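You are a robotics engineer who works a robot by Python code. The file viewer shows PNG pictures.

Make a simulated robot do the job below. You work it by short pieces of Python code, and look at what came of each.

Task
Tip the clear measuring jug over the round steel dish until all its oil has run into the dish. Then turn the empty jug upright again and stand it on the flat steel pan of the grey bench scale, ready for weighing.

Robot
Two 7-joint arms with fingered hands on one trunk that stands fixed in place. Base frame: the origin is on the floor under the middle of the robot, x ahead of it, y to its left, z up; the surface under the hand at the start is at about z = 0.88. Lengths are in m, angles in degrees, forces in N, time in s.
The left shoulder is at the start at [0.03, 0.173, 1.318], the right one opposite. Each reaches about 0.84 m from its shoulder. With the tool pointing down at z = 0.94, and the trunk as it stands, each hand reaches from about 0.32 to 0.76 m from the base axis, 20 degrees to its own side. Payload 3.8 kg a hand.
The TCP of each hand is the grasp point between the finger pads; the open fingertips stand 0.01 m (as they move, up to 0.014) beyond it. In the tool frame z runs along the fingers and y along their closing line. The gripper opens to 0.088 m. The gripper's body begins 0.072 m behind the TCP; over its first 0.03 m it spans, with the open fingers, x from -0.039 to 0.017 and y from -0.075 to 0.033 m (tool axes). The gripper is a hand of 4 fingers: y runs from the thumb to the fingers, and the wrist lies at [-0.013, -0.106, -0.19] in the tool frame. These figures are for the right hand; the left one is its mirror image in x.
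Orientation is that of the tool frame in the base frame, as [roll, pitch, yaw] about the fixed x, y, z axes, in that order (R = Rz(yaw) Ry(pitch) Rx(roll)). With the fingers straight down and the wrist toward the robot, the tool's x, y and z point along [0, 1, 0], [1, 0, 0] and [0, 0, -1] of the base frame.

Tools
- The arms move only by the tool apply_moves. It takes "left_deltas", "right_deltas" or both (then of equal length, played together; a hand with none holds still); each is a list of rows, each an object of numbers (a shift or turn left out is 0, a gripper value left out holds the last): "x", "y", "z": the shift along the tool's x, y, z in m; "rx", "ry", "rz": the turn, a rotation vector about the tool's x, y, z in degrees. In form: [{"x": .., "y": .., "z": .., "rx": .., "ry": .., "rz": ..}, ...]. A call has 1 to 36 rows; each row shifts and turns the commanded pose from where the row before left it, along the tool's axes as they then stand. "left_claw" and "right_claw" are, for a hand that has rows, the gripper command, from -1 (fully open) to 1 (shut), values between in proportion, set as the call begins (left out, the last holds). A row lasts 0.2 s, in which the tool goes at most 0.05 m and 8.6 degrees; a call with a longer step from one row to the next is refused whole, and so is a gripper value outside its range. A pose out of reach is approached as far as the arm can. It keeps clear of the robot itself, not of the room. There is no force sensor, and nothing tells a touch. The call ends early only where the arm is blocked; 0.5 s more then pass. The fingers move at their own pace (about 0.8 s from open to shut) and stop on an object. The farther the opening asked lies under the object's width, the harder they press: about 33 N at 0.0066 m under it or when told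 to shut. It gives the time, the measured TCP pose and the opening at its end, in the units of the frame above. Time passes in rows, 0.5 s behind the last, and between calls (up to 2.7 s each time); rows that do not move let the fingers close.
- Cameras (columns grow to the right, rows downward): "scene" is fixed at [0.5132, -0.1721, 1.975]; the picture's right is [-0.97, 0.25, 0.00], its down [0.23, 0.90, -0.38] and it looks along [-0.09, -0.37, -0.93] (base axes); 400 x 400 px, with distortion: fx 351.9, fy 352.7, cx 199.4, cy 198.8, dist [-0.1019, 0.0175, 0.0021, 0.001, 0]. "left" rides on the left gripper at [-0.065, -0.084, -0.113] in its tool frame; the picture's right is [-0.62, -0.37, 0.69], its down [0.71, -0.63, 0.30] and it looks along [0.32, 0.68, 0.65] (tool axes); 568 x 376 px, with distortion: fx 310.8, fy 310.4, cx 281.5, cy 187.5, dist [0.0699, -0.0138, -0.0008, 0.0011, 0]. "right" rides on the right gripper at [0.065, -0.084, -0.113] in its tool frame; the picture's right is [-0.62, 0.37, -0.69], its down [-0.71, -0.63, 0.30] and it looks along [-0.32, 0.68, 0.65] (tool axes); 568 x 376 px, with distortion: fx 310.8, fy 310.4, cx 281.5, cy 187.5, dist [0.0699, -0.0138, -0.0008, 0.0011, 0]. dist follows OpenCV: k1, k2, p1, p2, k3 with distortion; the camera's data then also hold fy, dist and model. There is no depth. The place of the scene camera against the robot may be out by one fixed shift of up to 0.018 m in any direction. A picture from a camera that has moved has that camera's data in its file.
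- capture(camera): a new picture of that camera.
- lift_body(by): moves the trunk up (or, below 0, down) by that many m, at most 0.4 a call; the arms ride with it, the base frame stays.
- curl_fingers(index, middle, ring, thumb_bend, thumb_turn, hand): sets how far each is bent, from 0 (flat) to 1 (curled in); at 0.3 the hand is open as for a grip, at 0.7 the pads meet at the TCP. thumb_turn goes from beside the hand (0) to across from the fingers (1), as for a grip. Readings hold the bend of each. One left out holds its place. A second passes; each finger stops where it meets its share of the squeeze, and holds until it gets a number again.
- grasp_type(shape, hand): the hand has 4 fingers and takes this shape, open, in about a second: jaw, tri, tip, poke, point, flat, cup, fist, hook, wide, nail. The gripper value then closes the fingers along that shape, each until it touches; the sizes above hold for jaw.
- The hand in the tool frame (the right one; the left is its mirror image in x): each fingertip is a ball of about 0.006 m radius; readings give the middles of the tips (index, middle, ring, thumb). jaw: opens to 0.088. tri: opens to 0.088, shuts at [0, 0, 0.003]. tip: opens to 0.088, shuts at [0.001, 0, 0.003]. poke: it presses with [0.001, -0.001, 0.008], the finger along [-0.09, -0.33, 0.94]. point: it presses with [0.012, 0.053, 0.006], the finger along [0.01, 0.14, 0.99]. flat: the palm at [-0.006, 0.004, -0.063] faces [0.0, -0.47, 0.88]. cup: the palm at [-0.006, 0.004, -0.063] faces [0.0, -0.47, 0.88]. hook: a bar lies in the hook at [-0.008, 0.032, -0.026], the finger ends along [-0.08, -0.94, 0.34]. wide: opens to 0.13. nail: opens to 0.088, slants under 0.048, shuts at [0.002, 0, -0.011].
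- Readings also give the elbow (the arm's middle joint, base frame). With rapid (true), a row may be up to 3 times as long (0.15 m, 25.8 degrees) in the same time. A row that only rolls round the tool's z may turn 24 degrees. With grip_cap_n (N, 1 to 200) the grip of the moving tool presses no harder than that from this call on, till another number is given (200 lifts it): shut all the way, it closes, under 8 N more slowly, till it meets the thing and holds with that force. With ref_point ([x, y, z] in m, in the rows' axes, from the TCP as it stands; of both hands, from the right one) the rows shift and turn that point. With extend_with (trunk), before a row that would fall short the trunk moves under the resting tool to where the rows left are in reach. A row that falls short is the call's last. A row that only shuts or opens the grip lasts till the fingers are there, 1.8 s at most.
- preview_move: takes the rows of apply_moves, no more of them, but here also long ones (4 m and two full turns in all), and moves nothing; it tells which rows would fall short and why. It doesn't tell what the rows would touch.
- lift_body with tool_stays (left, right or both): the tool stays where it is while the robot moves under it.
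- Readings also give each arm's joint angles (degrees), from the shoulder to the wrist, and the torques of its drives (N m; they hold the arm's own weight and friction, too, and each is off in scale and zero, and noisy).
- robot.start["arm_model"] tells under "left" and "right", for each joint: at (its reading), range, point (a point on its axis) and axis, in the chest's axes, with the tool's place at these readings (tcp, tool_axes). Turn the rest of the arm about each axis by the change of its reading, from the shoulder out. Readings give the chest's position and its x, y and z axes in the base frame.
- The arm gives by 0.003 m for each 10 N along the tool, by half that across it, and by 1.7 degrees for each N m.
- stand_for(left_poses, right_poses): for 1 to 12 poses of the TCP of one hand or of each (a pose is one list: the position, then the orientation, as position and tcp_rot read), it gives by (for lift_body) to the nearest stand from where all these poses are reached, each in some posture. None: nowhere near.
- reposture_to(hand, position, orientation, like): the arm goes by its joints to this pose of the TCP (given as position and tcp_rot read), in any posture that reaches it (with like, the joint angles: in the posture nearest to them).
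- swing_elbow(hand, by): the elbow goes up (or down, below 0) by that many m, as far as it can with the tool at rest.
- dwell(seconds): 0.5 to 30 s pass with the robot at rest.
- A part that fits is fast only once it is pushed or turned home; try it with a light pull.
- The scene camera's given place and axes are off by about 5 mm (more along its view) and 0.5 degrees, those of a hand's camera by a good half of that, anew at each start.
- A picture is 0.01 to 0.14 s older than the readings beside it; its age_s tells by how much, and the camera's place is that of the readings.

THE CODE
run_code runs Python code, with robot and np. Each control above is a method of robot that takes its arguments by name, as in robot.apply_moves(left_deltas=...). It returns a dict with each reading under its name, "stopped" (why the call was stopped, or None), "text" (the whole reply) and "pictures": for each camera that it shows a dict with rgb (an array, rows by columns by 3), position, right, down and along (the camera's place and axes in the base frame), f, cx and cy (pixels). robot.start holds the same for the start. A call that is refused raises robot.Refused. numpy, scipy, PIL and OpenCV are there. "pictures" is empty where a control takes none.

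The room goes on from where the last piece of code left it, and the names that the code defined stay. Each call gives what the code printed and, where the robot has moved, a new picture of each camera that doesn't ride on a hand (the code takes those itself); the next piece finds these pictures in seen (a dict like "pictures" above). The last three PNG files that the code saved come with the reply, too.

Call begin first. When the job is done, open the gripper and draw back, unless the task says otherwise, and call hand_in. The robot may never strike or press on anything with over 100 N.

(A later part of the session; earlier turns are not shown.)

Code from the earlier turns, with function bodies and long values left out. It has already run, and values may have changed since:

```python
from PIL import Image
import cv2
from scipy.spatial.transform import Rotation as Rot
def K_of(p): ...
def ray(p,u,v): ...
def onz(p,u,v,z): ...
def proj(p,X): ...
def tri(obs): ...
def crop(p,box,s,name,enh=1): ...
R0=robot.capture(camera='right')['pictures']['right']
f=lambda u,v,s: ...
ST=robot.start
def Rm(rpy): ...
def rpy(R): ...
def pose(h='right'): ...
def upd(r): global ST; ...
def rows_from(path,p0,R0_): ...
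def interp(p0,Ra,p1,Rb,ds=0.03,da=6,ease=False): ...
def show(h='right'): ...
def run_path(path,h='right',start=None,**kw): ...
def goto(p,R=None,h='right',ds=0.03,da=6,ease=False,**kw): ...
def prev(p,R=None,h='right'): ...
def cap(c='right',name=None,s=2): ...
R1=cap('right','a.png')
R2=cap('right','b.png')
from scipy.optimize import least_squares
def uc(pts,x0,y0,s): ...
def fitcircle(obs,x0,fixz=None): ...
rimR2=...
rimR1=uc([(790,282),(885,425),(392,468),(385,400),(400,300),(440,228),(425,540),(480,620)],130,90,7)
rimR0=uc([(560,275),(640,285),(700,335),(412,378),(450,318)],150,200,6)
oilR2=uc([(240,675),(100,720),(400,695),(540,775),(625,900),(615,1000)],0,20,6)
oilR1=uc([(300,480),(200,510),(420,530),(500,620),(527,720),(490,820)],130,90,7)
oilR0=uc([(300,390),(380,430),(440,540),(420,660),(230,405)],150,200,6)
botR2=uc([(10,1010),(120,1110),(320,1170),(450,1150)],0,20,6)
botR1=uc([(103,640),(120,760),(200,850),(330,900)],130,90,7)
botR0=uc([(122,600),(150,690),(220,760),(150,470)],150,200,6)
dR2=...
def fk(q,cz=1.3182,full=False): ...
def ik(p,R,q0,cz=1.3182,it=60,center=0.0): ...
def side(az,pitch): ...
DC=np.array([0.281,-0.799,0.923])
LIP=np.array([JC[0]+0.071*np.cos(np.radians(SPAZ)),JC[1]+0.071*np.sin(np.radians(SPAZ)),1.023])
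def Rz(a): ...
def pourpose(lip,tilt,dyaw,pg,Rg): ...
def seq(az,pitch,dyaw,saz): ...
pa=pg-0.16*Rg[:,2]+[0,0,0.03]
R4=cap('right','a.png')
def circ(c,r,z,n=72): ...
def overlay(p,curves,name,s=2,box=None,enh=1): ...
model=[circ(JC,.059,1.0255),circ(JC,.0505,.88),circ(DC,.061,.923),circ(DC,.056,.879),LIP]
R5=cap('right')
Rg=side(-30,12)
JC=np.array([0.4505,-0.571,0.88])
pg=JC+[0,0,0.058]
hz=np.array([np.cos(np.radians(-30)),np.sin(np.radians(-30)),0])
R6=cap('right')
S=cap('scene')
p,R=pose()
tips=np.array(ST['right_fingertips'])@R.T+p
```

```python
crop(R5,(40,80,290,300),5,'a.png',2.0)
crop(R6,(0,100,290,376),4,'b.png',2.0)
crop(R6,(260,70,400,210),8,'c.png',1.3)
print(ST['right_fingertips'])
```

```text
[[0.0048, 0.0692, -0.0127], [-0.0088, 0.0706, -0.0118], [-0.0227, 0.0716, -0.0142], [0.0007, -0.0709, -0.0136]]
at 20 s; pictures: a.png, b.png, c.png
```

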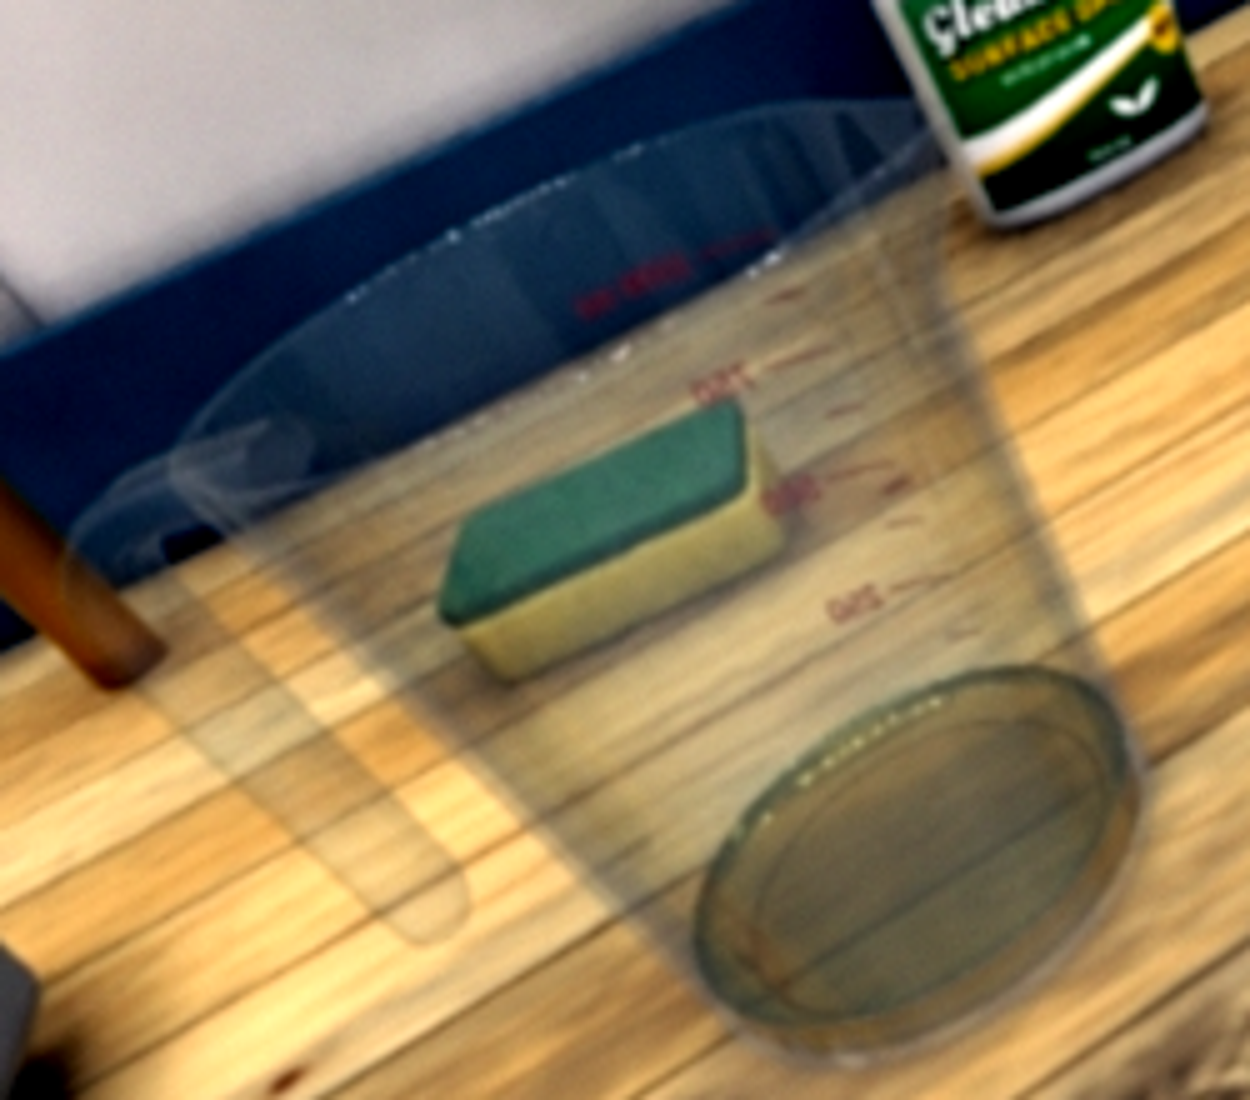

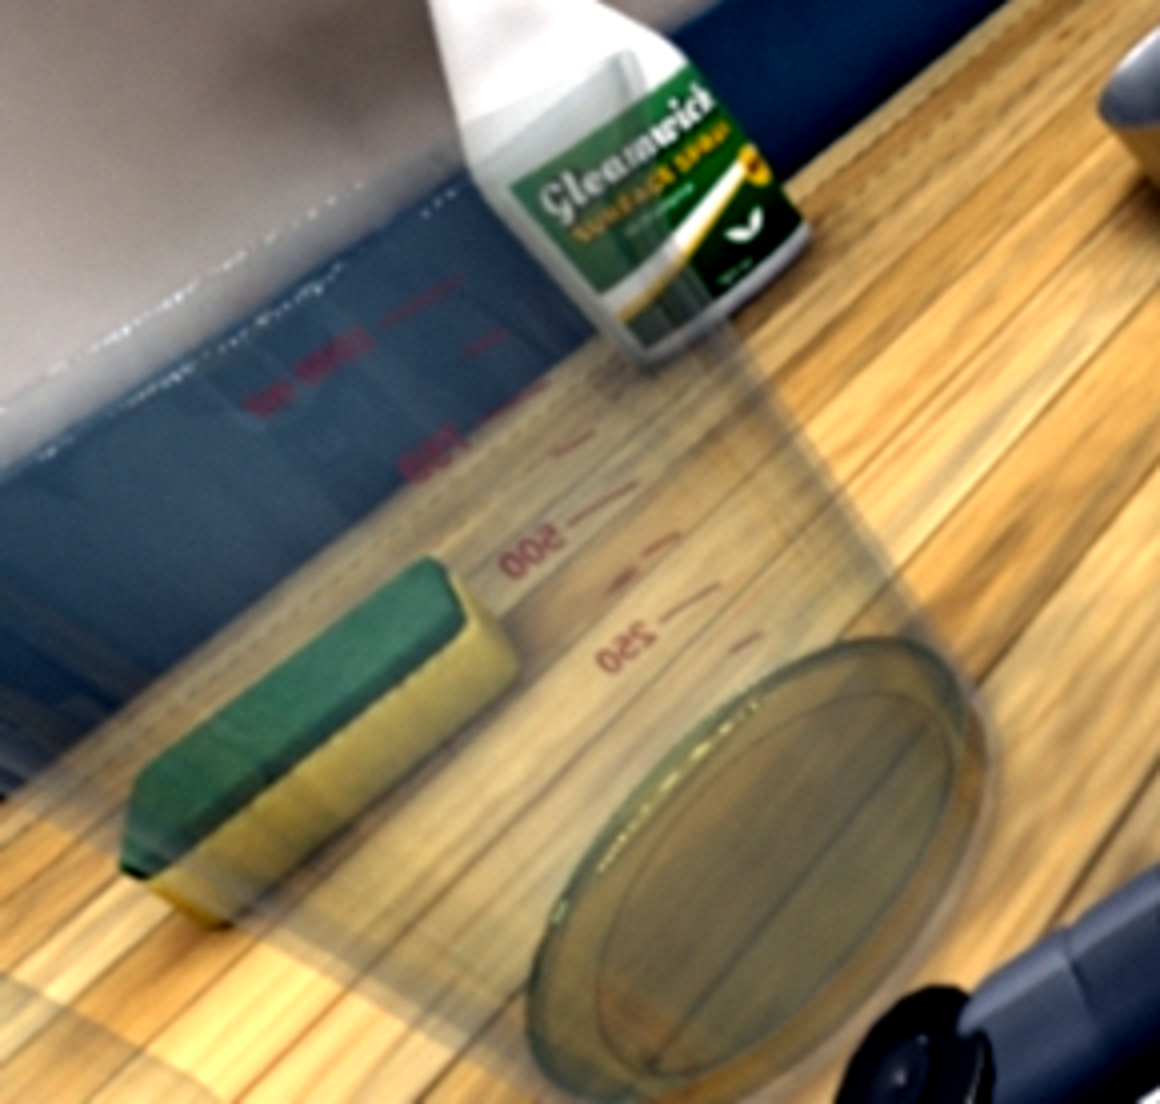

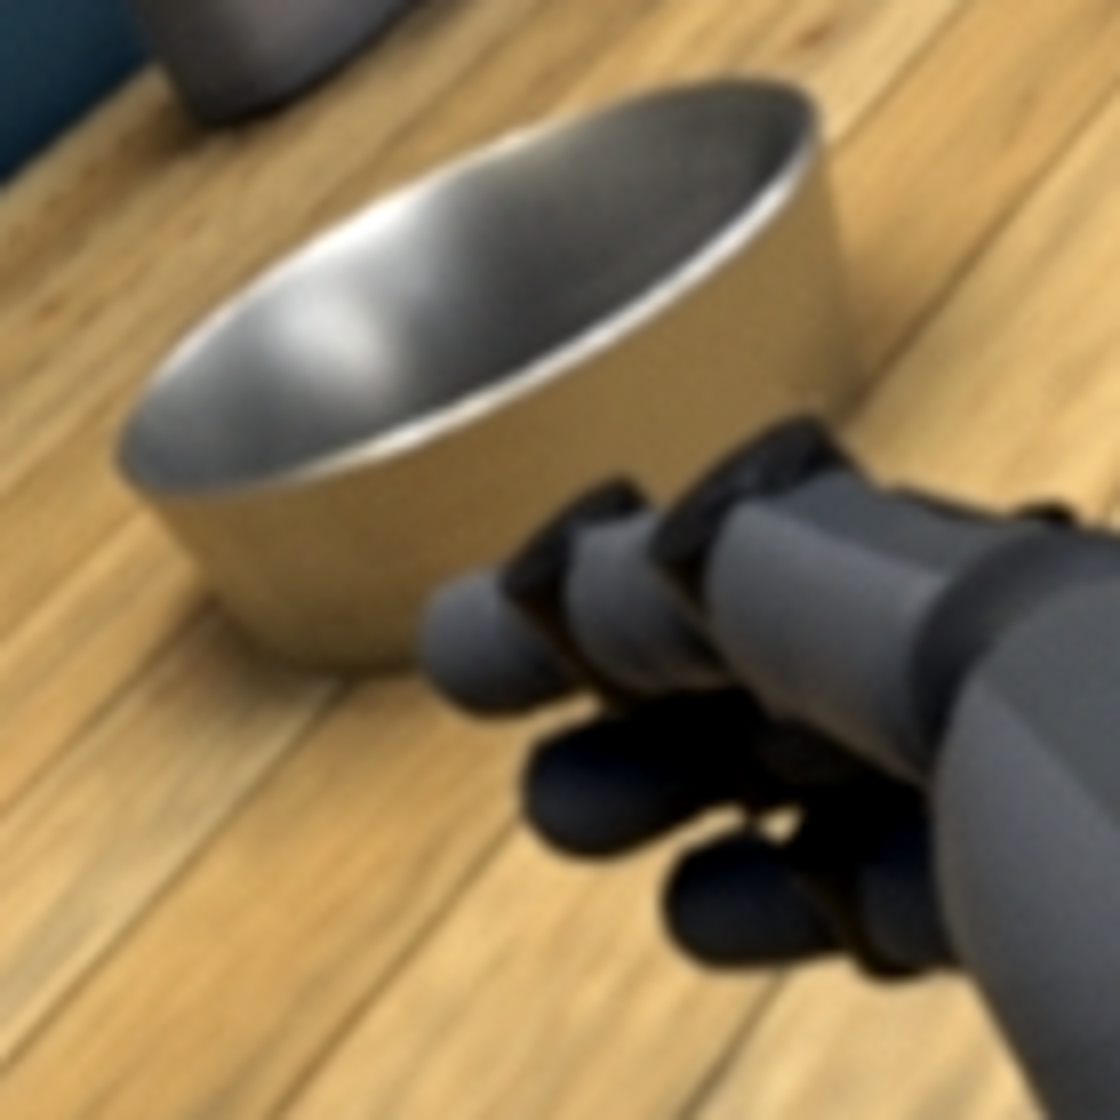

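```python
def corr(p,c):
    B=np.stack([p['right'],p['down'],p['along']],1)
    B2=B@Rot.from_rotvec(c[3:6]).as_matrix()
    q=dict(p);q['position']=p['position']+B@c[:3];q['right'],q['down'],q['along']=B2.T
    return q
def circres(p,pts,c,r,z):
    C=circ(c,r,z,361);d=C-p['position'];ok=(d@p['along'])/np.linalg.norm(d,axis=1)>0.45
    U=proj(p,C[ok]);out=[]
    for q in pts:
        i=np.argmin(np.linalg.norm(U[:-1]-q,axis=1));t=U[i+1]-U[i];t/=np.linalg.norm(t)
        out.append(t[0]*(q[1]-U[i][1])-t[1]*(q[0]-U[i][0]))
    return out
def coneres(p,pts,c,rb,rt,zb,zt):
    out=[]
    for u,v in pts:
        o,d=ray(p,u,v);t=np.linspace(0.05,.7,1300);X=o+t[:,None]*d
        g=np.hypot(X[:,0]-c[0],X[:,1]-c[1])-(rb+(rt-rb)*(X[:,2]-zb)/(zt-zb));i=g.argmin()
        out.append(g[i]/t[i]*310)
    return out
rimR5=uc([(353,297),(453,237),(560,182),(635,150),(750,110),(230,385),(175,460),(450,432),(585,377),(620,353),(770,258)],40,80,5)
rimR6=uc([(100,350),(235,262),(330,200),(50,453),(170,383),(320,285),(430,208)],0,100,4)
wallR5=uc([(250,570),(400,700),(550,835),(670,955),(985,385),(1040,520),(1110,670)],40,80,5)
wallR6=uc([(230,925),(400,1015),(500,1075),(740,345),(830,475),(940,635)],0,100,4)
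botR5=uc([(800,1060),(900,1058),(1000,1010),(1090,930),(1143,820)],40,80,5)
botR6=uc([(998,790),(970,880),(920,950),(780,1080)],0,100,4)
oilR5=uc([(700,900),(760,800),(860,720),(960,678),(1040,665),(1105,700)],40,80,5)
oilR6=uc([(528,990),(570,880),(660,770),(760,680),(870,636),(940,660)],0,100,4)
dR6=uc([(120,455),(180,370),(330,245),(480,155),(720,80),(815,115),(760,210),(600,335),(400,440),(220,492)],260,70,8)
tipsR6=uc([(490,645),(592,790),(733,900)],260,70,8)
p6,R6r=pose();tips6=np.array(ST['right_fingertips'])[:3]@R6r.T+p6
PTS={ 'knot':[(R2,uc([(995,605)],0,20,6)[0]),(R1,uc([(910,872)],130,90,7)[0]),(R5,uc([(897,487)],40,80,5)[0]),(R6,uc([(623,578)],0,100,4)[0])],
 'knot2':[(R0,uc([(401,77)],150,200,6)[0]),(R1,uc([(480,196)],130,90,7)[0]),(R5,uc([(287,1080)],40,80,5)[0])],
 'k3':[(R4,f(855,261,2)),(R5,f(1106,235,2)),(R6,f(907,171,2))]}
def allres(x):
    c=x[:6];jc=x[6:8];zt,rt,rb,zb,zo,ro=x[8:14];dc=x[14:16];dz,dr=x[16:18];o=[]
    C=lambda p:corr(p,c)
    for p,pts in [(R0,rimR0),(R1,rimR1),(R2,rimR2),(R5,rimR5),(R6,rimR6)]: o+=circres(C(p),pts,jc,rt,zt)
    for p,pts in [(R0,oilR0),(R1,oilR1),(R2,oilR2),(R5,oilR5),(R6,oilR6)]: o+=circres(C(p),pts,jc,ro,zo)
    for p,pts in [(R0,botR0),(R1,botR1),(R2,botR2),(R5,botR5),(R6,botR6)]: o+=circres(C(p),pts,jc,rb-0.001,zb+0.001)
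    for p,pts in [(R5,wallR5),(R6,wallR6)]: o+=coneres(C(p),pts,jc,rb,rt+0.0005,zb,zt)
    for p,pts in [(R2,dR2),(R6,dR6)]: o+=circres(C(p),pts,dc,dr,dz)
    o+=list(0.5*(proj(C(R6),tips6)-tipsR6).ravel())
    for i,(k,ob) in enumerate(PTS.items()):
        for p,uv in ob: o+=list(proj(C(p),[x[18+2*i],x[19+2*i],zb])[0]-uv)
    o+=list(c[:3]/0.003*.7)+list(c[3:]/np.radians(.3)*.7)
    return np.array(o)
k3=onz(R6,*PTS['k3'][2][1],.88)
x0=np.r_[np.zeros(6),.4505,-.571,1.0255,.059,.0505,.88,.888,.0485,.281,-.799,.923,.061,.5465,-.727,.595,-.514,k3[:2]]
s=least_squares(allres,x0,x_scale=0.001,diff_step=None,loss='soft_l1',max_nfev=30)
print(s.x[:3],np.degrees(s.x[3:6]));print('jug',s.x[6:14],'dish',s.x[14:18],s.x[18:]);print(np.std(s.fun),np.round(s.fun,1))
CC=s.x[:6]
```

```text
[ 0.0049 -0.0016  0.0049] [ 0.0529 -0.6825 -0.4092]
jug [ 0.4504 -0.5731  1.0245  0.059   0.0502  0.8789  0.8906  0.0484] dish [ 0.2836 -0.8006  0.9217  0.0606] [ 0.545  -0.725   0.594  -0.513   0.1409 -0.7524]
0.8892608770380822 [-0.2  0.9  0.3 -0.4  0.8 -1.  -1.1  0.8  0.4  0.2  0.6 -0.1 -0.8 -0.
  0.3 -0.2 -0.1  1.3  0.9 -0.5 -0.7 -0.6 -0.4  0.5 -0.2 -1.4  0.   0.5
  0.5 -1.3 -0.9 -0.5 -0.4  0.3 -0.9 -1.   0.8  2.3  1.4  1.7 -0.1  0.8
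  2.  -1.  -0.4 -0.7 -1.   0.7 -0.7  0.1  0.1  0.8  0.  -0.1 -1.6 -1.5
 -1.  -1.1  0.4 -0.2 -0.2 -0.8  0.2 -0.  -0.6 -0.7 -0.7 -0.4  1.3  0.9
  1.9  1.1 -0.8  0.7  1.1 -0.4 -2.9 -3.3 -0.8 -0.6  0.4  0.8 -0.   0.1
 -0.2 -0.5  0.6  0.5 -0.6  0.9  0.7  0.7  0.2  0.8  1.  -0.8 -1.8  1.6
 -0.3 -1.9 -2.   0.3 -0.2  1.   2.8  1.5  1.4 -0.9 -0.7 -0.5 -0.   0.1
 -0.6  0.1 -0.1  0.5 -0.2 -0.2 -0.3 -0.2  0.3  0.5 -1.1 -0.4  0.5  0.3
 -0.  -0.3 -0.2  0.1  0.3  0.3 -0.1  0.1 -1.1 -0.6 -0.9  0.3  0.2  0.8
 -0.7 -0.2  0.2  1.   0.5 -1.   0.9  0.9 -0.  -0.4 -0.  -0.2  0.3  0.3
 -0.5  0.1  0.7  1.1 -0.4  1.2  0.1 -1.6 -1. ]
at 20 s; pictures: none, as the robot has not moved
```

```python
JC=np.array([0.4504,-0.5728,0.879]);DC=np.array([0.283,-0.8003,0.922])
pg=JC+[0,0,0.054]-0.004*Rg[:,1]
goto(pg-0.10*hz+[0,0,0.005],Rg,ds=0.01)
goto(pg-0.045*hz,Rg,ds=0.01)
goto(pg-0.012*hz,Rg,ds=0.005)
def look(extra=[],sbox=(140,150,280,260),jug=True):
    global S,Rc
    Rc=corr(cap('right'),CC);S=cap('scene')
    m=([circ(JC,.059,1.0245),circ(JC,.0502,.879),circ(JC,.0484,.8906)] if jug else [])+extra
    overlay(S,m,'a.png',s=8,box=sbox)
    overlay(Rc,m,'b.png',enh=1.4)
look()
```

```text
t 21.0 stop None pos [0.3672, -0.5202, 0.9375] rot [179.8, -78.1, -29.8] w 0.1299 
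 q [11.2, 95.3, -41.7, 101.3, -128.3, 73.7, -67.8] tq [-4.47, -11.96, -3.25, 0.87, 0.4, 0.67, 0.03] elbow [0.3415, -0.2331, 1.2351] chest [0.0003, -0.0007, 1.3147]
t 22.6 stop None pos [0.4126, -0.5473, 0.9316] rot [-178.9, -77.6, -31.6] w 0.1299 
 q [12.9, 94.4, -43.3, 90.8, -127.5, 65.9, -75.4] tq [-3.9, -12.02, -3.64, -0.12, 0.24, 0.84, 0.14] elbow [0.3351, -0.2447, 1.2357] chest [0.0003, -0.0005, 1.3147]
t 24.5 stop None pos [0.442, -0.5639, 0.9349] rot [179.5, -78.2, -29.5] w 0.1299 
 q [14.9, 94.2, -43.7, 83.7, -127.3, 62.8, -80.3] tq [-4.84, -13.41, -3.51, -0.48, 0.21, 0.73, 0.02] elbow [0.3327, -0.2537, 1.233] chest [0.0005, 0.0002, 1.3158]
at 24 s; pictures: scene, a.png, b.png
```

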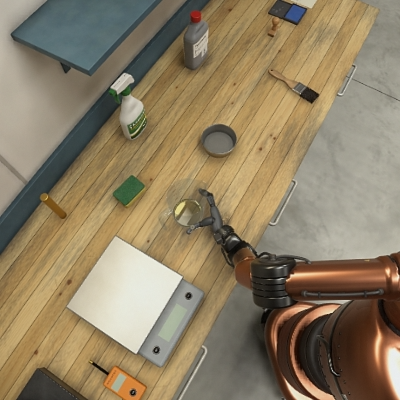

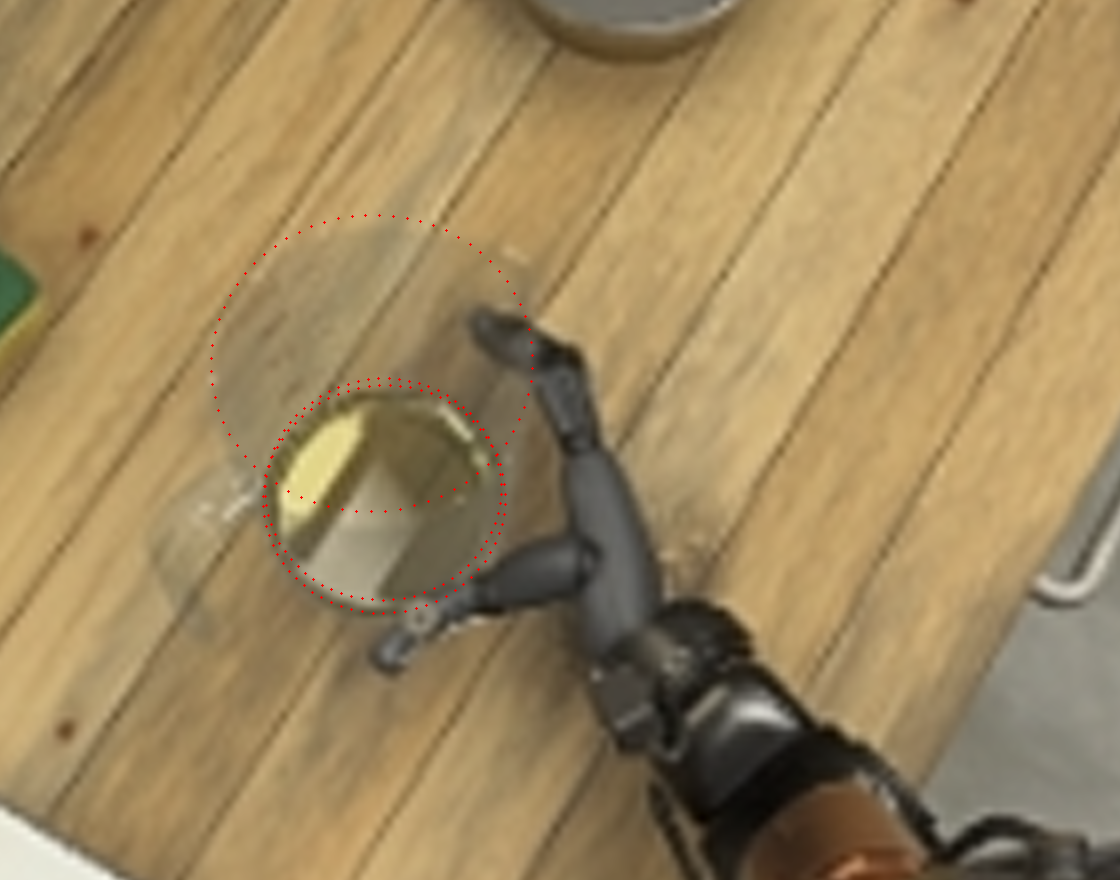

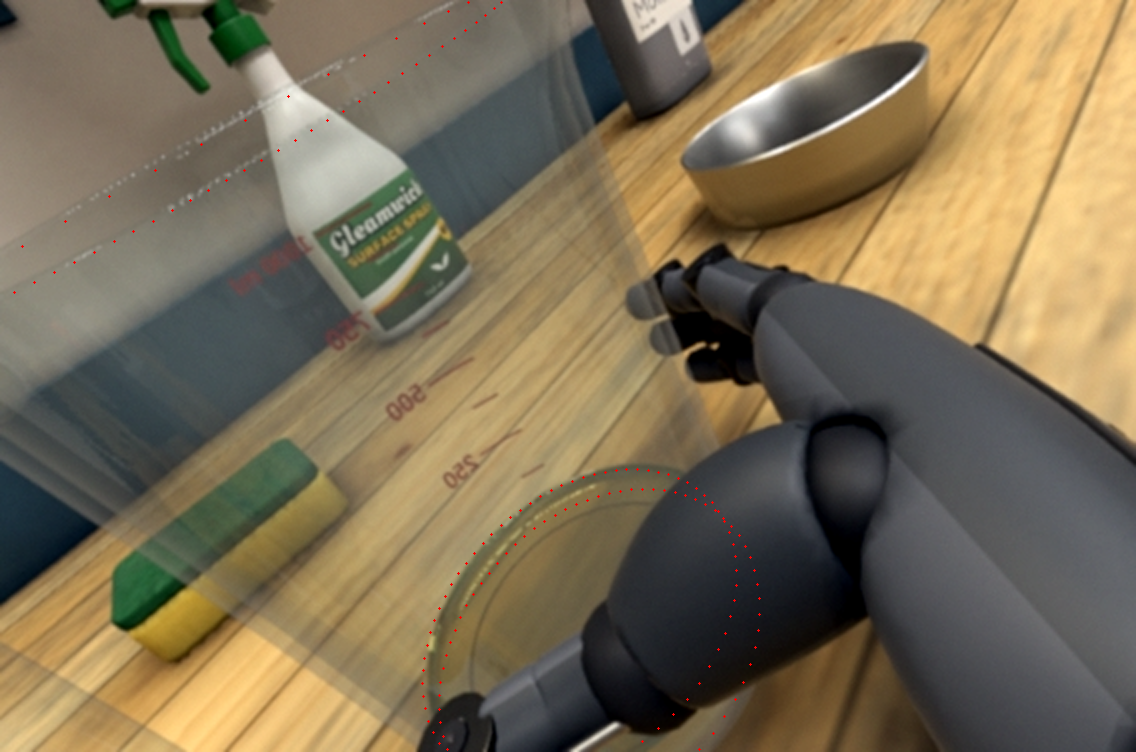

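```python
goto(pg+0.001*hz,Rg,ds=0.002)
look()
print(ST['right_fingertips'],ST['right_bend'])
```

```text
t 26.3 stop None pos [0.4552, -0.5692, 0.932] rot [179.5, -78.2, -29.5] w 0.1298 
 q [15.6, 94.5, -43.8, 80.5, -126.5, 61.2, -82.4] tq [-4.57, -12.92, -3.15, -1.44, 0.08, 0.95, 0.1] elbow [0.331, -0.2591, 1.2316] chest [0.0005, 0.0001, 1.3158]
[[0.0048, 0.0692, -0.0127], [-0.0088, 0.0706, -0.0118], [-0.0227, 0.0716, -0.0142], [0.0007, -0.0709, -0.0136]] [0.13, 0.15, 0.12, 0.0, 1.0]
at 26 s; pictures: scene, a.png, b.png
```

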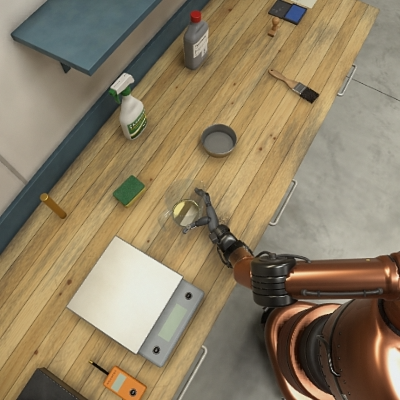

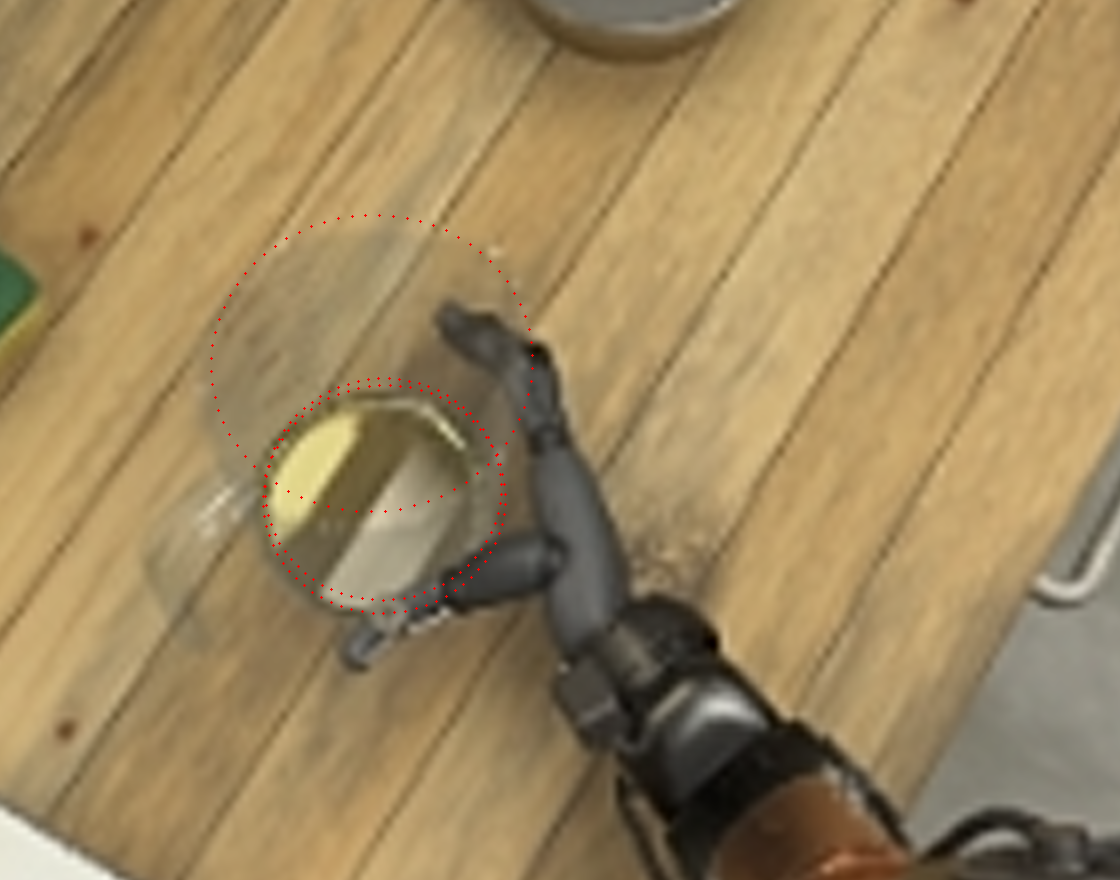

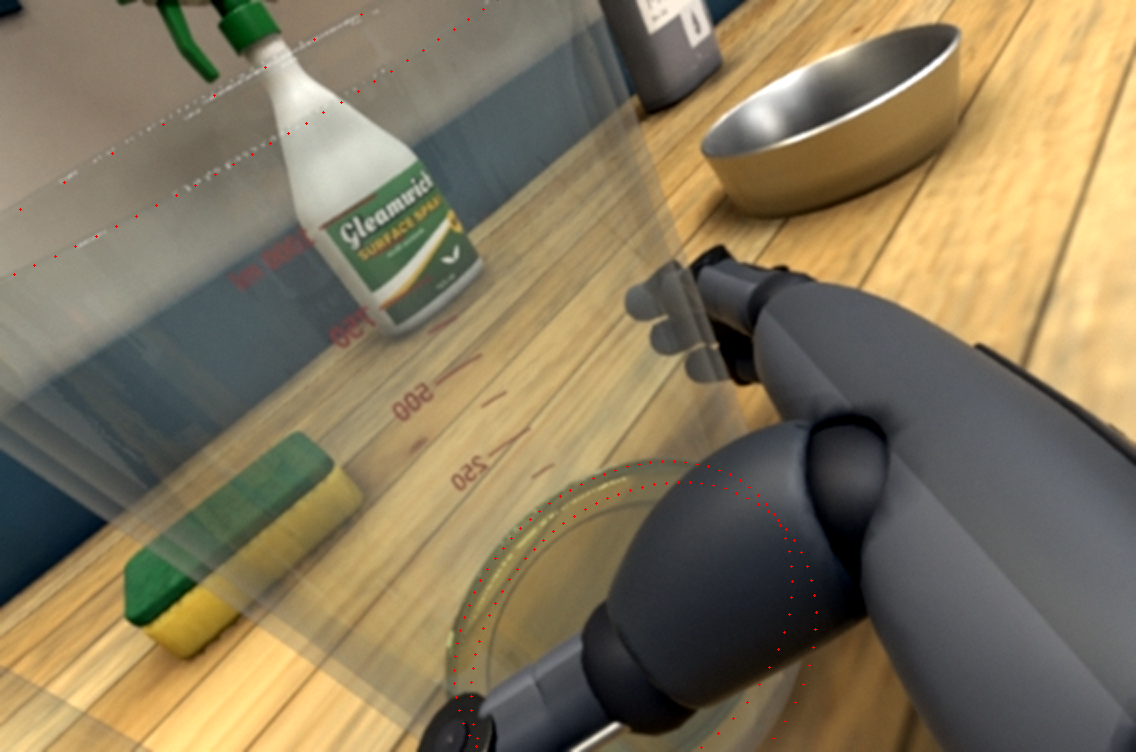

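```python
Z=[dict(x=0)]
def hand(): print('w',ST['right_gripper_width'],ST['right_fingertips'],ST['right_bend'])
upd(robot.apply_moves(right_deltas=Z*8,right_claw=1,grip_cap_n=6));show();hand()
upd(robot.apply_moves(right_deltas=Z*5,right_claw=1,grip_cap_n=20));show();hand()
print(ST['text'])
look()
```

```text
t 28.2 stop None pos [0.4549, -0.5693, 0.9317] rot [179.1, -78.2, -29.0] w 0.1199 
 q [15.6, 94.6, -43.8, 80.4, -126.4, 61.2, -82.5] tq [-5.26, -13.27, -3.11, -1.15, 0.02, 0.76, 0.07] elbow [0.329, -0.2584, 1.2302] chest [0.0004, 0.0002, 1.3158]
w 0.1199 [[0.0044, 0.0659, -0.0088], [-0.0084, 0.0596, -0.0017], [-0.0227, 0.0612, -0.0065], [-0.0005, -0.066, -0.0089]] [0.18, 0.24, 0.22, 0.0, 1.0]
t 29.5 stop None pos [0.4551, -0.5695, 0.9318] rot [177.9, -78.3, -27.8] w 0.1058 
 q [15.6, 94.7, -43.9, 80.2, -126.3, 61.4, -82.7] tq [-5.13, -12.72, -2.82, -1.15, -0.02, 0.75, 0.14] elbow [0.329, -0.2584, 1.2302] chest [0.0004, 0.0001, 1.3158]
w 0.1058 [[0.0044, 0.0578, -0.005], [-0.0094, 0.0554, 0.001], [-0.0233, 0.0554, -0.004], [0.0003, -0.0587, -0.0031]] [0.25, 0.27, 0.26, 0.0, 1.0]
t: 29.5
left_position: [0.36, 0.2779, 1.2501]
left_tcp_rot: [180.0, 0.0, 90.0]
left_gripper_width: 0.0877
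left_shape: jaw
left_bend: [0.3, 0.3, 0.3, 0.3, 0.97]
left_fingertips: [[-0.0054, 0.0489, 0.0016], [0.0086, 0.0493, 0.0029], [0.0226, 0.0499, -0.0005], [-0.0004, -0.05, 0.0017]]
left_joint angles: [-123.2, 11.2, -143.9, 139.6, 18.8, 8.6, -43.1]
left_joint torques: [-1.2, 8.3, 0.83, -4.2, 0.04, -0.51, 0.08]
left_elbow: [0.0282, 0.2436, 1.6346]
right_position: [0.4551, -0.5695, 0.9318]
right_tcp_rot: [177.9, -78.3, -27.8]
right_gripper_width: 0.1058
right_shape: wide
right_bend: [0.25, 0.27, 0.26, 0.0, 1.0]
right_fingertips: [[0.0044, 0.0578, -0.005], [-0.0094, 0.0554, 0.001], [-0.0233, 0.0554, -0.004], [0.0003, -0.0587, -0.0031]]
right_joint angles: [15.6, 94.7, -43.9, 80.2, -126.3, 61.4, -82.7]
right_joint torques: [-5.13, -12.72, -2.82, -1.15, -0.02, 0.75, 0.14]
right_elbow: [0.329, -0.2584, 1.2302]
right joints allow a turn about the tool's z of: [60.0, -130.0]
trunk travel left (down, up): [-0.325, 0.265]
chest position: [0.0004, 0.0001, 1.3158]
chest axes: [[1.0, 0.0, -0.0002], [0.0, 1.0, 0.0001], [0.0002, -0.0001, 1.0]]
at 30 s; pictures: scene, a.png, b.png
```

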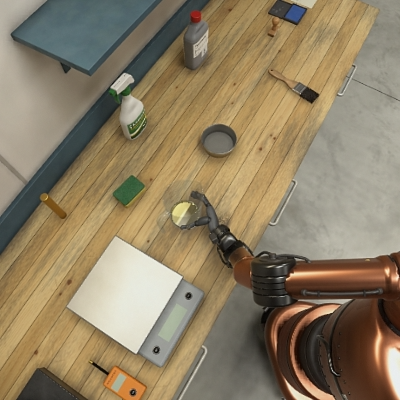

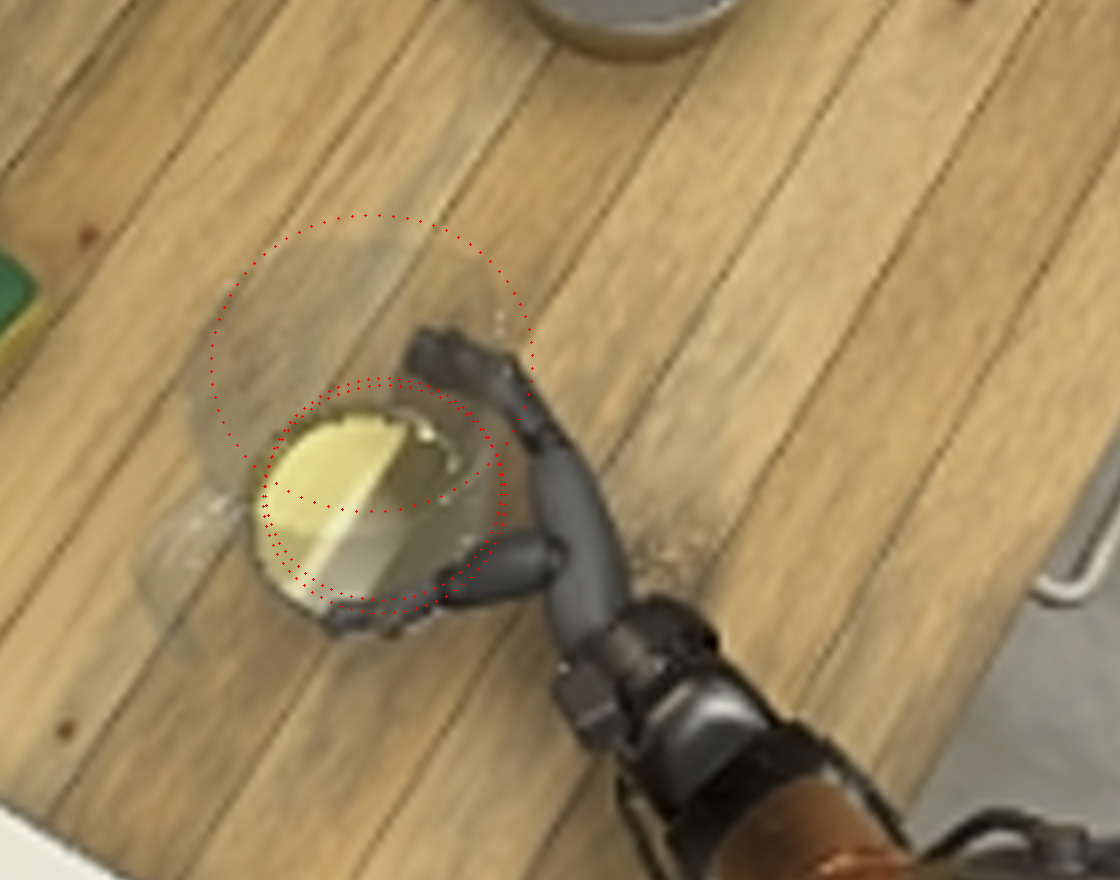

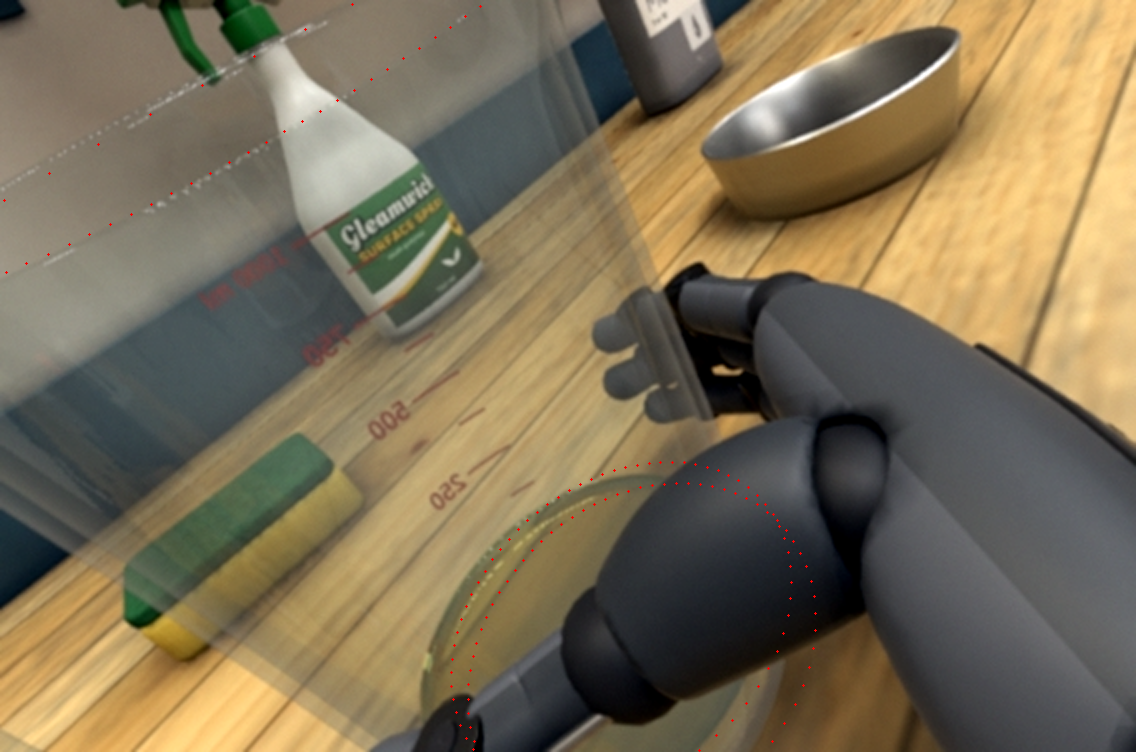

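```python
upd(robot.dwell(seconds=1));hand()
G0=corr(cap('right'),CC);PG0=pose()
p,R=pose()
goto(p+[0,0,0.025],R,ds=0.005);hand()
G1=corr(cap('right'),CC);PG1=pose()
upd(robot.dwell(seconds=3));hand()
G2=corr(cap('right'),CC)
crop(G0,(0,0,420,376),2.5,'a.png',1.6);crop(G2,(0,0,420,376),2.5,'b.png',1.6)
```

```text
w 0.1051 [[0.0044, 0.0578, -0.005], [-0.0094, 0.0554, 0.001], [-0.0232, 0.0544, -0.002], [0.0003, -0.0587, -0.0031]] [0.26, 0.27, 0.27, 0.0, 0.99]
t 32.0 stop None pos [0.4548, -0.5699, 0.957] rot [179.8, -78.0, -29.8] w 0.1046 
 q [13.1, 91.0, -44.8, 85.8, -128.0, 60.9, -80.7] tq [-5.05, -14.28, -4.33, -1.23, 0.37, 1.29, 0.14] elbow [0.3364, -0.2553, 1.2575] chest [0.0007, 0.0, 1.3158]
w 0.1046 [[0.0052, 0.0566, -0.0043], [-0.0095, 0.0544, 0.0006], [-0.0233, 0.0525, -0.0023], [0.0003, -0.0587, -0.0031]] [0.26, 0.27, 0.28, 0.0, 0.98]
w 0.1045 [[0.0036, 0.0592, -0.0052], [-0.0095, 0.0544, 0.0006], [-0.0234, 0.0542, -0.0009], [0.0003, -0.0587, -0.0031]] [0.25, 0.27, 0.27, 0.0, 0.98]
at 35 s; pictures: scene, a.png, b.png
```

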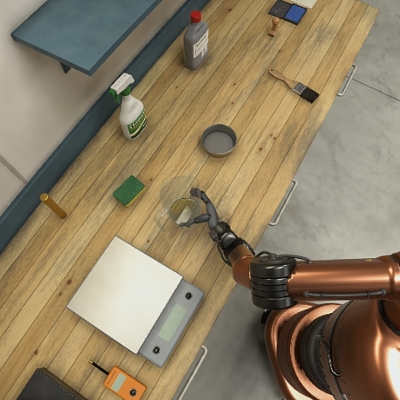

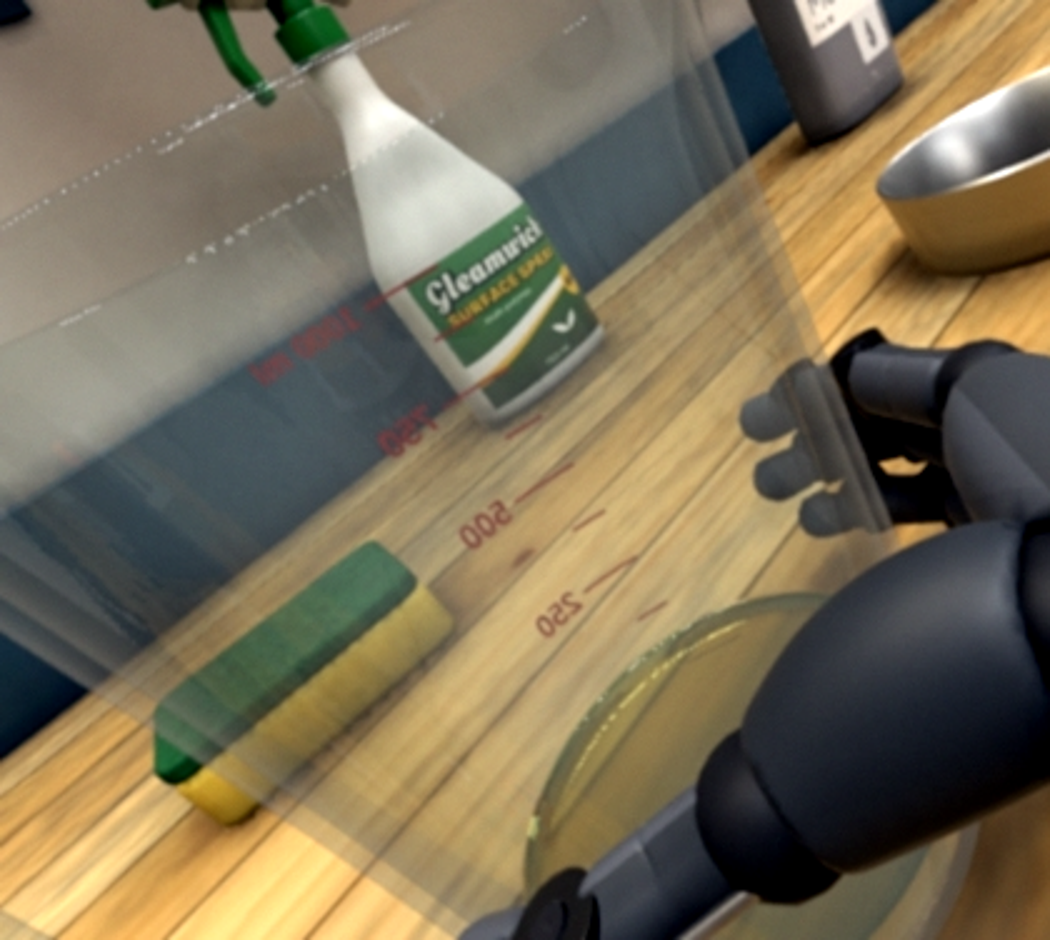

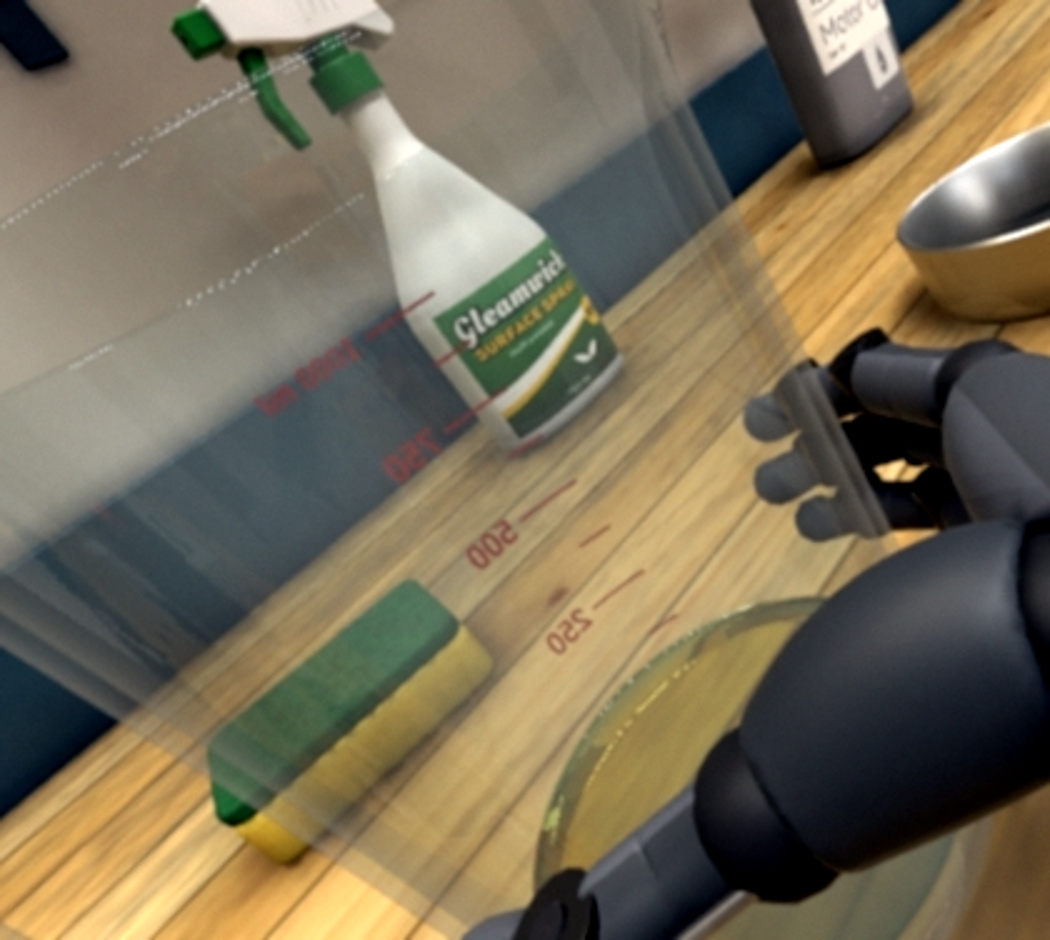

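```python
def hitcone(p,u,v,far=True):
    o,d=ray(p,u,v);t=np.linspace(0.02,.6,5801);X=o+t[:,None]*d
    g=np.hypot(X[:,0]-.4504,X[:,1]+.5731)-(.0502+(.0595-.0502)*(X[:,2]-.8789)/.1456)
    i=np.where(g<0)[0];return X[i[-1] if far else i[0]]
R6c=corr(R6,CC);R5c=corr(R5,CC)
mk6=uc([(382,324),(460,282),(570,524),(637,484),(660,619),(720,587),(730,652),(762,635),(553,455),(594,433)],0,100,4)
mk5=uc([(700,256),(775,232),(828,478),(890,464),(893,590),(950,572)],40,80,5)
J0=np.array([.4504,-.5731,.8789])
MK=np.array([hitcone(R6c,*q) for q in mk6])-J0
print(MK);print(np.array([hitcone(R5c,*q) for q in mk5])-J0)
print('az',np.degrees(np.arctan2(MK[:,1],MK[:,0])))
print('spout',tri([(R6c,*uc([(628,52)],0,100,4)[0]),(corr(R2,CC),*uc([(858,1000)],0,20,6)[0]),(corr(R1,CC),*uc([(590,797)],130,90,7)[0])]))
print('hend',tri([(R5c,*uc([(440,920)],40,80,5)[0]),(corr(R1,CC),*uc([(478,310)],130,90,7)[0]),(corr(R0,CC),*uc([(390,228)],150,200,6)[0])]))
upd(robot.dwell(seconds=5));hand()
G3=corr(cap('right'),CC)
def strip(ps,box,s,name,enh=1.6):
    ims=[]
    for p in ps:
        a=p['rgb'][box[1]:box[3],box[0]:box[2]].astype(float);m=a.mean((0,1));a=np.clip((a-m)*enh+m,0,255)
        ims.append(cv2.resize(a.astype(np.uint8),None,fx=s,fy=s,interpolation=cv2.INTER_CUBIC))
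    Image.fromarray(np.hstack(ims)).save(name)
strip([G1,G2,G3],(140,100,280,270),3,'a.png')
```

```text
[[ 0.0217 -0.0538  0.1231]
 [ 0.0053 -0.0577  0.1224]
 [ 0.0203 -0.0506  0.068 ]
 [ 0.0042 -0.0543  0.0678]
 [ 0.0192 -0.049   0.0379]
 [ 0.0047 -0.0523  0.0368]
 [ 0.0125 -0.05    0.0214]
 [ 0.0043 -0.0513  0.021 ]
 [ 0.0139 -0.0536  0.0827]
 [ 0.0043 -0.0552  0.0824]]
[[ 0.0201 -0.0544  0.1221]
 [ 0.0026 -0.0579  0.1222]
 [ 0.0184 -0.0513  0.068 ]
 [ 0.0034 -0.0544  0.0675]
 [ 0.0173 -0.0496  0.0369]
 [ 0.002  -0.0525  0.0382]]
az [-68.0117 -84.734  -68.1777 -85.5496 -68.6273 -84.8708 -75.9686 -85.2573
 -75.4392 -85.5898]
spout (array([ 0.3864, -0.6036,  1.025 ]), [array([ 0.2, -0.1]), array([-4.6,  2.1]), array([3.6, 0.7])])
hend (array([ 0.5372, -0.5317,  0.9096]), [array([-1.1,  0.8]), array([-0.5,  0.2]), array([0.7, 0.4])])
w 0.1045 [[0.0036, 0.0592, -0.0052], [-0.0095, 0.0544, 0.0006], [-0.0234, 0.0542, -0.0009], [0.0003, -0.0587, -0.0031]] [0.25, 0.27, 0.27, 0.0, 0.99]
at 40 s; pictures: scene, a.png
```

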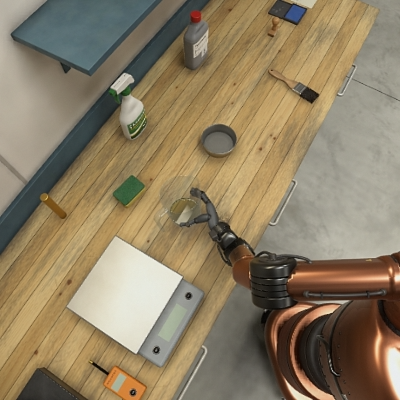

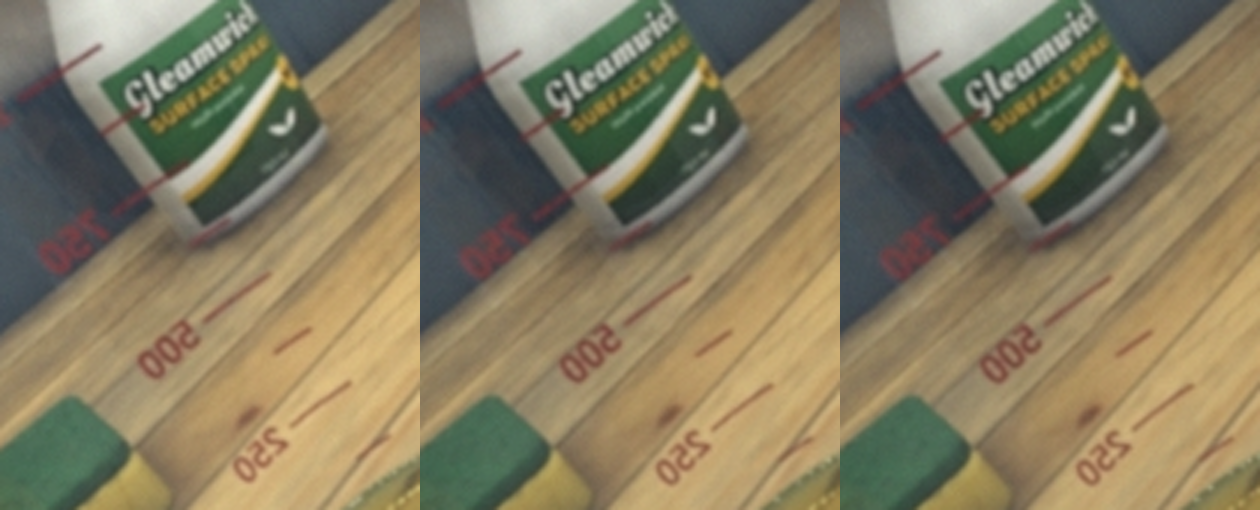

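```python
RB,RT,HJ=.0502,.059,.1456
LIPJ=np.array([0.3864,-0.6036,1.024])-J0
def jugcurves(Tp,TR):
    cs=[circ([0,0],RT,HJ),circ([0,0],RB,0),MK,LIPJ[None]]
    return [c@TR.T+Tp for c in cs]
def tolocal(p,Tp,TR):
    q=dict(p);q['position']=TR.T@(p['position']-Tp)
    for k in ['right','down','along']:q[k]=TR.T@p[k]
    return q
def fitjug(p,PG,mk,rim,wall,bot=[],init=None):
    tp,tR=PG
    if init is None: init=(Rg.T@np.array([0,0,-0.053]),Rg.T)
    def T(x):
        return init[0]+x[:3],Rot.from_rotvec(x[3:]).as_matrix()@init[1]
    def res(x):
        a,A=T(x);q=tolocal(p,tp+tR@a,tR@A);o=[]
        for i,uv in mk.items(): o+=list(proj(q,MK[i])[0]-uv)
        if len(rim):o+=circres(q,rim,[0,0],RT,HJ)
        if len(bot):o+=circres(q,bot,[0,0],RB-.001,.001)
        if len(wall):o+=list(0.5*np.array(coneres(q,wall,[0,0],RB,RT+.0005,0,HJ)))
        return o
    s=least_squares(res,np.zeros(6),x_scale=[.001]*3+[.01]*3,loss='soft_l1',max_nfev=40)
    a,A=T(s.x);W=tR@A
    c=a+A@[0,0,0.053]
    print('res',np.round(s.fun,1));print('centre in tool',c,'base world',tp+tR@a,'axis world',W[:,2],'tilt',np.degrees(np.arccos(W[2,2])),'spout az',np.degrees(np.arctan2(*(W@(LIPJ*[1,1,0]))[[1,0]])))
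    return a,A
U=lambda pts:uc(pts,0,0,2.5)
mk=dict(zip([0,1,2,3,4,5,6,7,8,9],U([(365,308),(435,270),(515,503),(573,463),(585,593),(637,559),(638,620),(666,602),(505,437),(541,417)])))
JG0=fitjug(G0,PG0,mk,U([(60,197),(190,130),(350,45),(80,317),(200,255),(325,188),(575,25)]),U([(100,685),(300,835),(450,935),(760,200),(820,350)]),U([(975,860),(950,920)]))
mk=dict(zip([0,1,2,3,4,5,8,9],U([(366,339),(435,293),(521,521),(575,482),(594,608),(644,571),(510,456),(541,439)])))
JG2=fitjug(G2,PG1,mk,U([(20,215),(130,157),(230,98),(90,360),(200,298),(350,203)]),U([(100,705),(300,850),(400,915),(730,190),(800,340)]),U([(985,860),(960,920)]))
tp,tR=PG1
overlay(G2,jugcurves(tp+tR@JG2[0],tR@JG2[1]),'a.png',enh=1.5)
overlay(cap('scene'),jugcurves(tp+tR@JG2[0],tR@JG2[1]),'b.png',s=8,box=(140,150,280,260),enh=1.5)
```

```text
res [-0.6 -0.5 -0.6 -0.7  0.7  0.2  0.5  1.3  0.6 -0.4 -0.1  1.3  1.2  0.8
  0.9  1.6 -0.   0.6  0.   0.3 -0.7  0.8 -0.1 -0.5  0.3 -0.3 -0.5  1.3
  1.1 -0.5  0.9  0.3 -0.9 -0.7]
centre in tool [ 0.0006 -0.0016  0.0027] base world [ 0.4579 -0.5687  0.8787] axis world [ 0.0049 -0.0116  0.9999] tilt 0.7231339425131277 spout az -149.93760809709084
res [-0.3 -1.6 -1.4  0.7  0.5  0.2  1.   0.3  0.6 -0.2  0.1  2.1 -0.8  0.7
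  0.7 -1.2 -2.1  0.9  0.1 -1.5 -0.4  0.8  0.5 -0.4 -0.4  1.   0.7  0.6
  0.4]
centre in tool [-0.0014 -0.0036  0.0046] base world [ 0.4572 -0.5662  0.9018] axis world [ 0.0574 -0.0518  0.997 ] tilt 4.435087655022295 spout az -149.7621400494585
at 40 s; pictures: a.png, b.png
```

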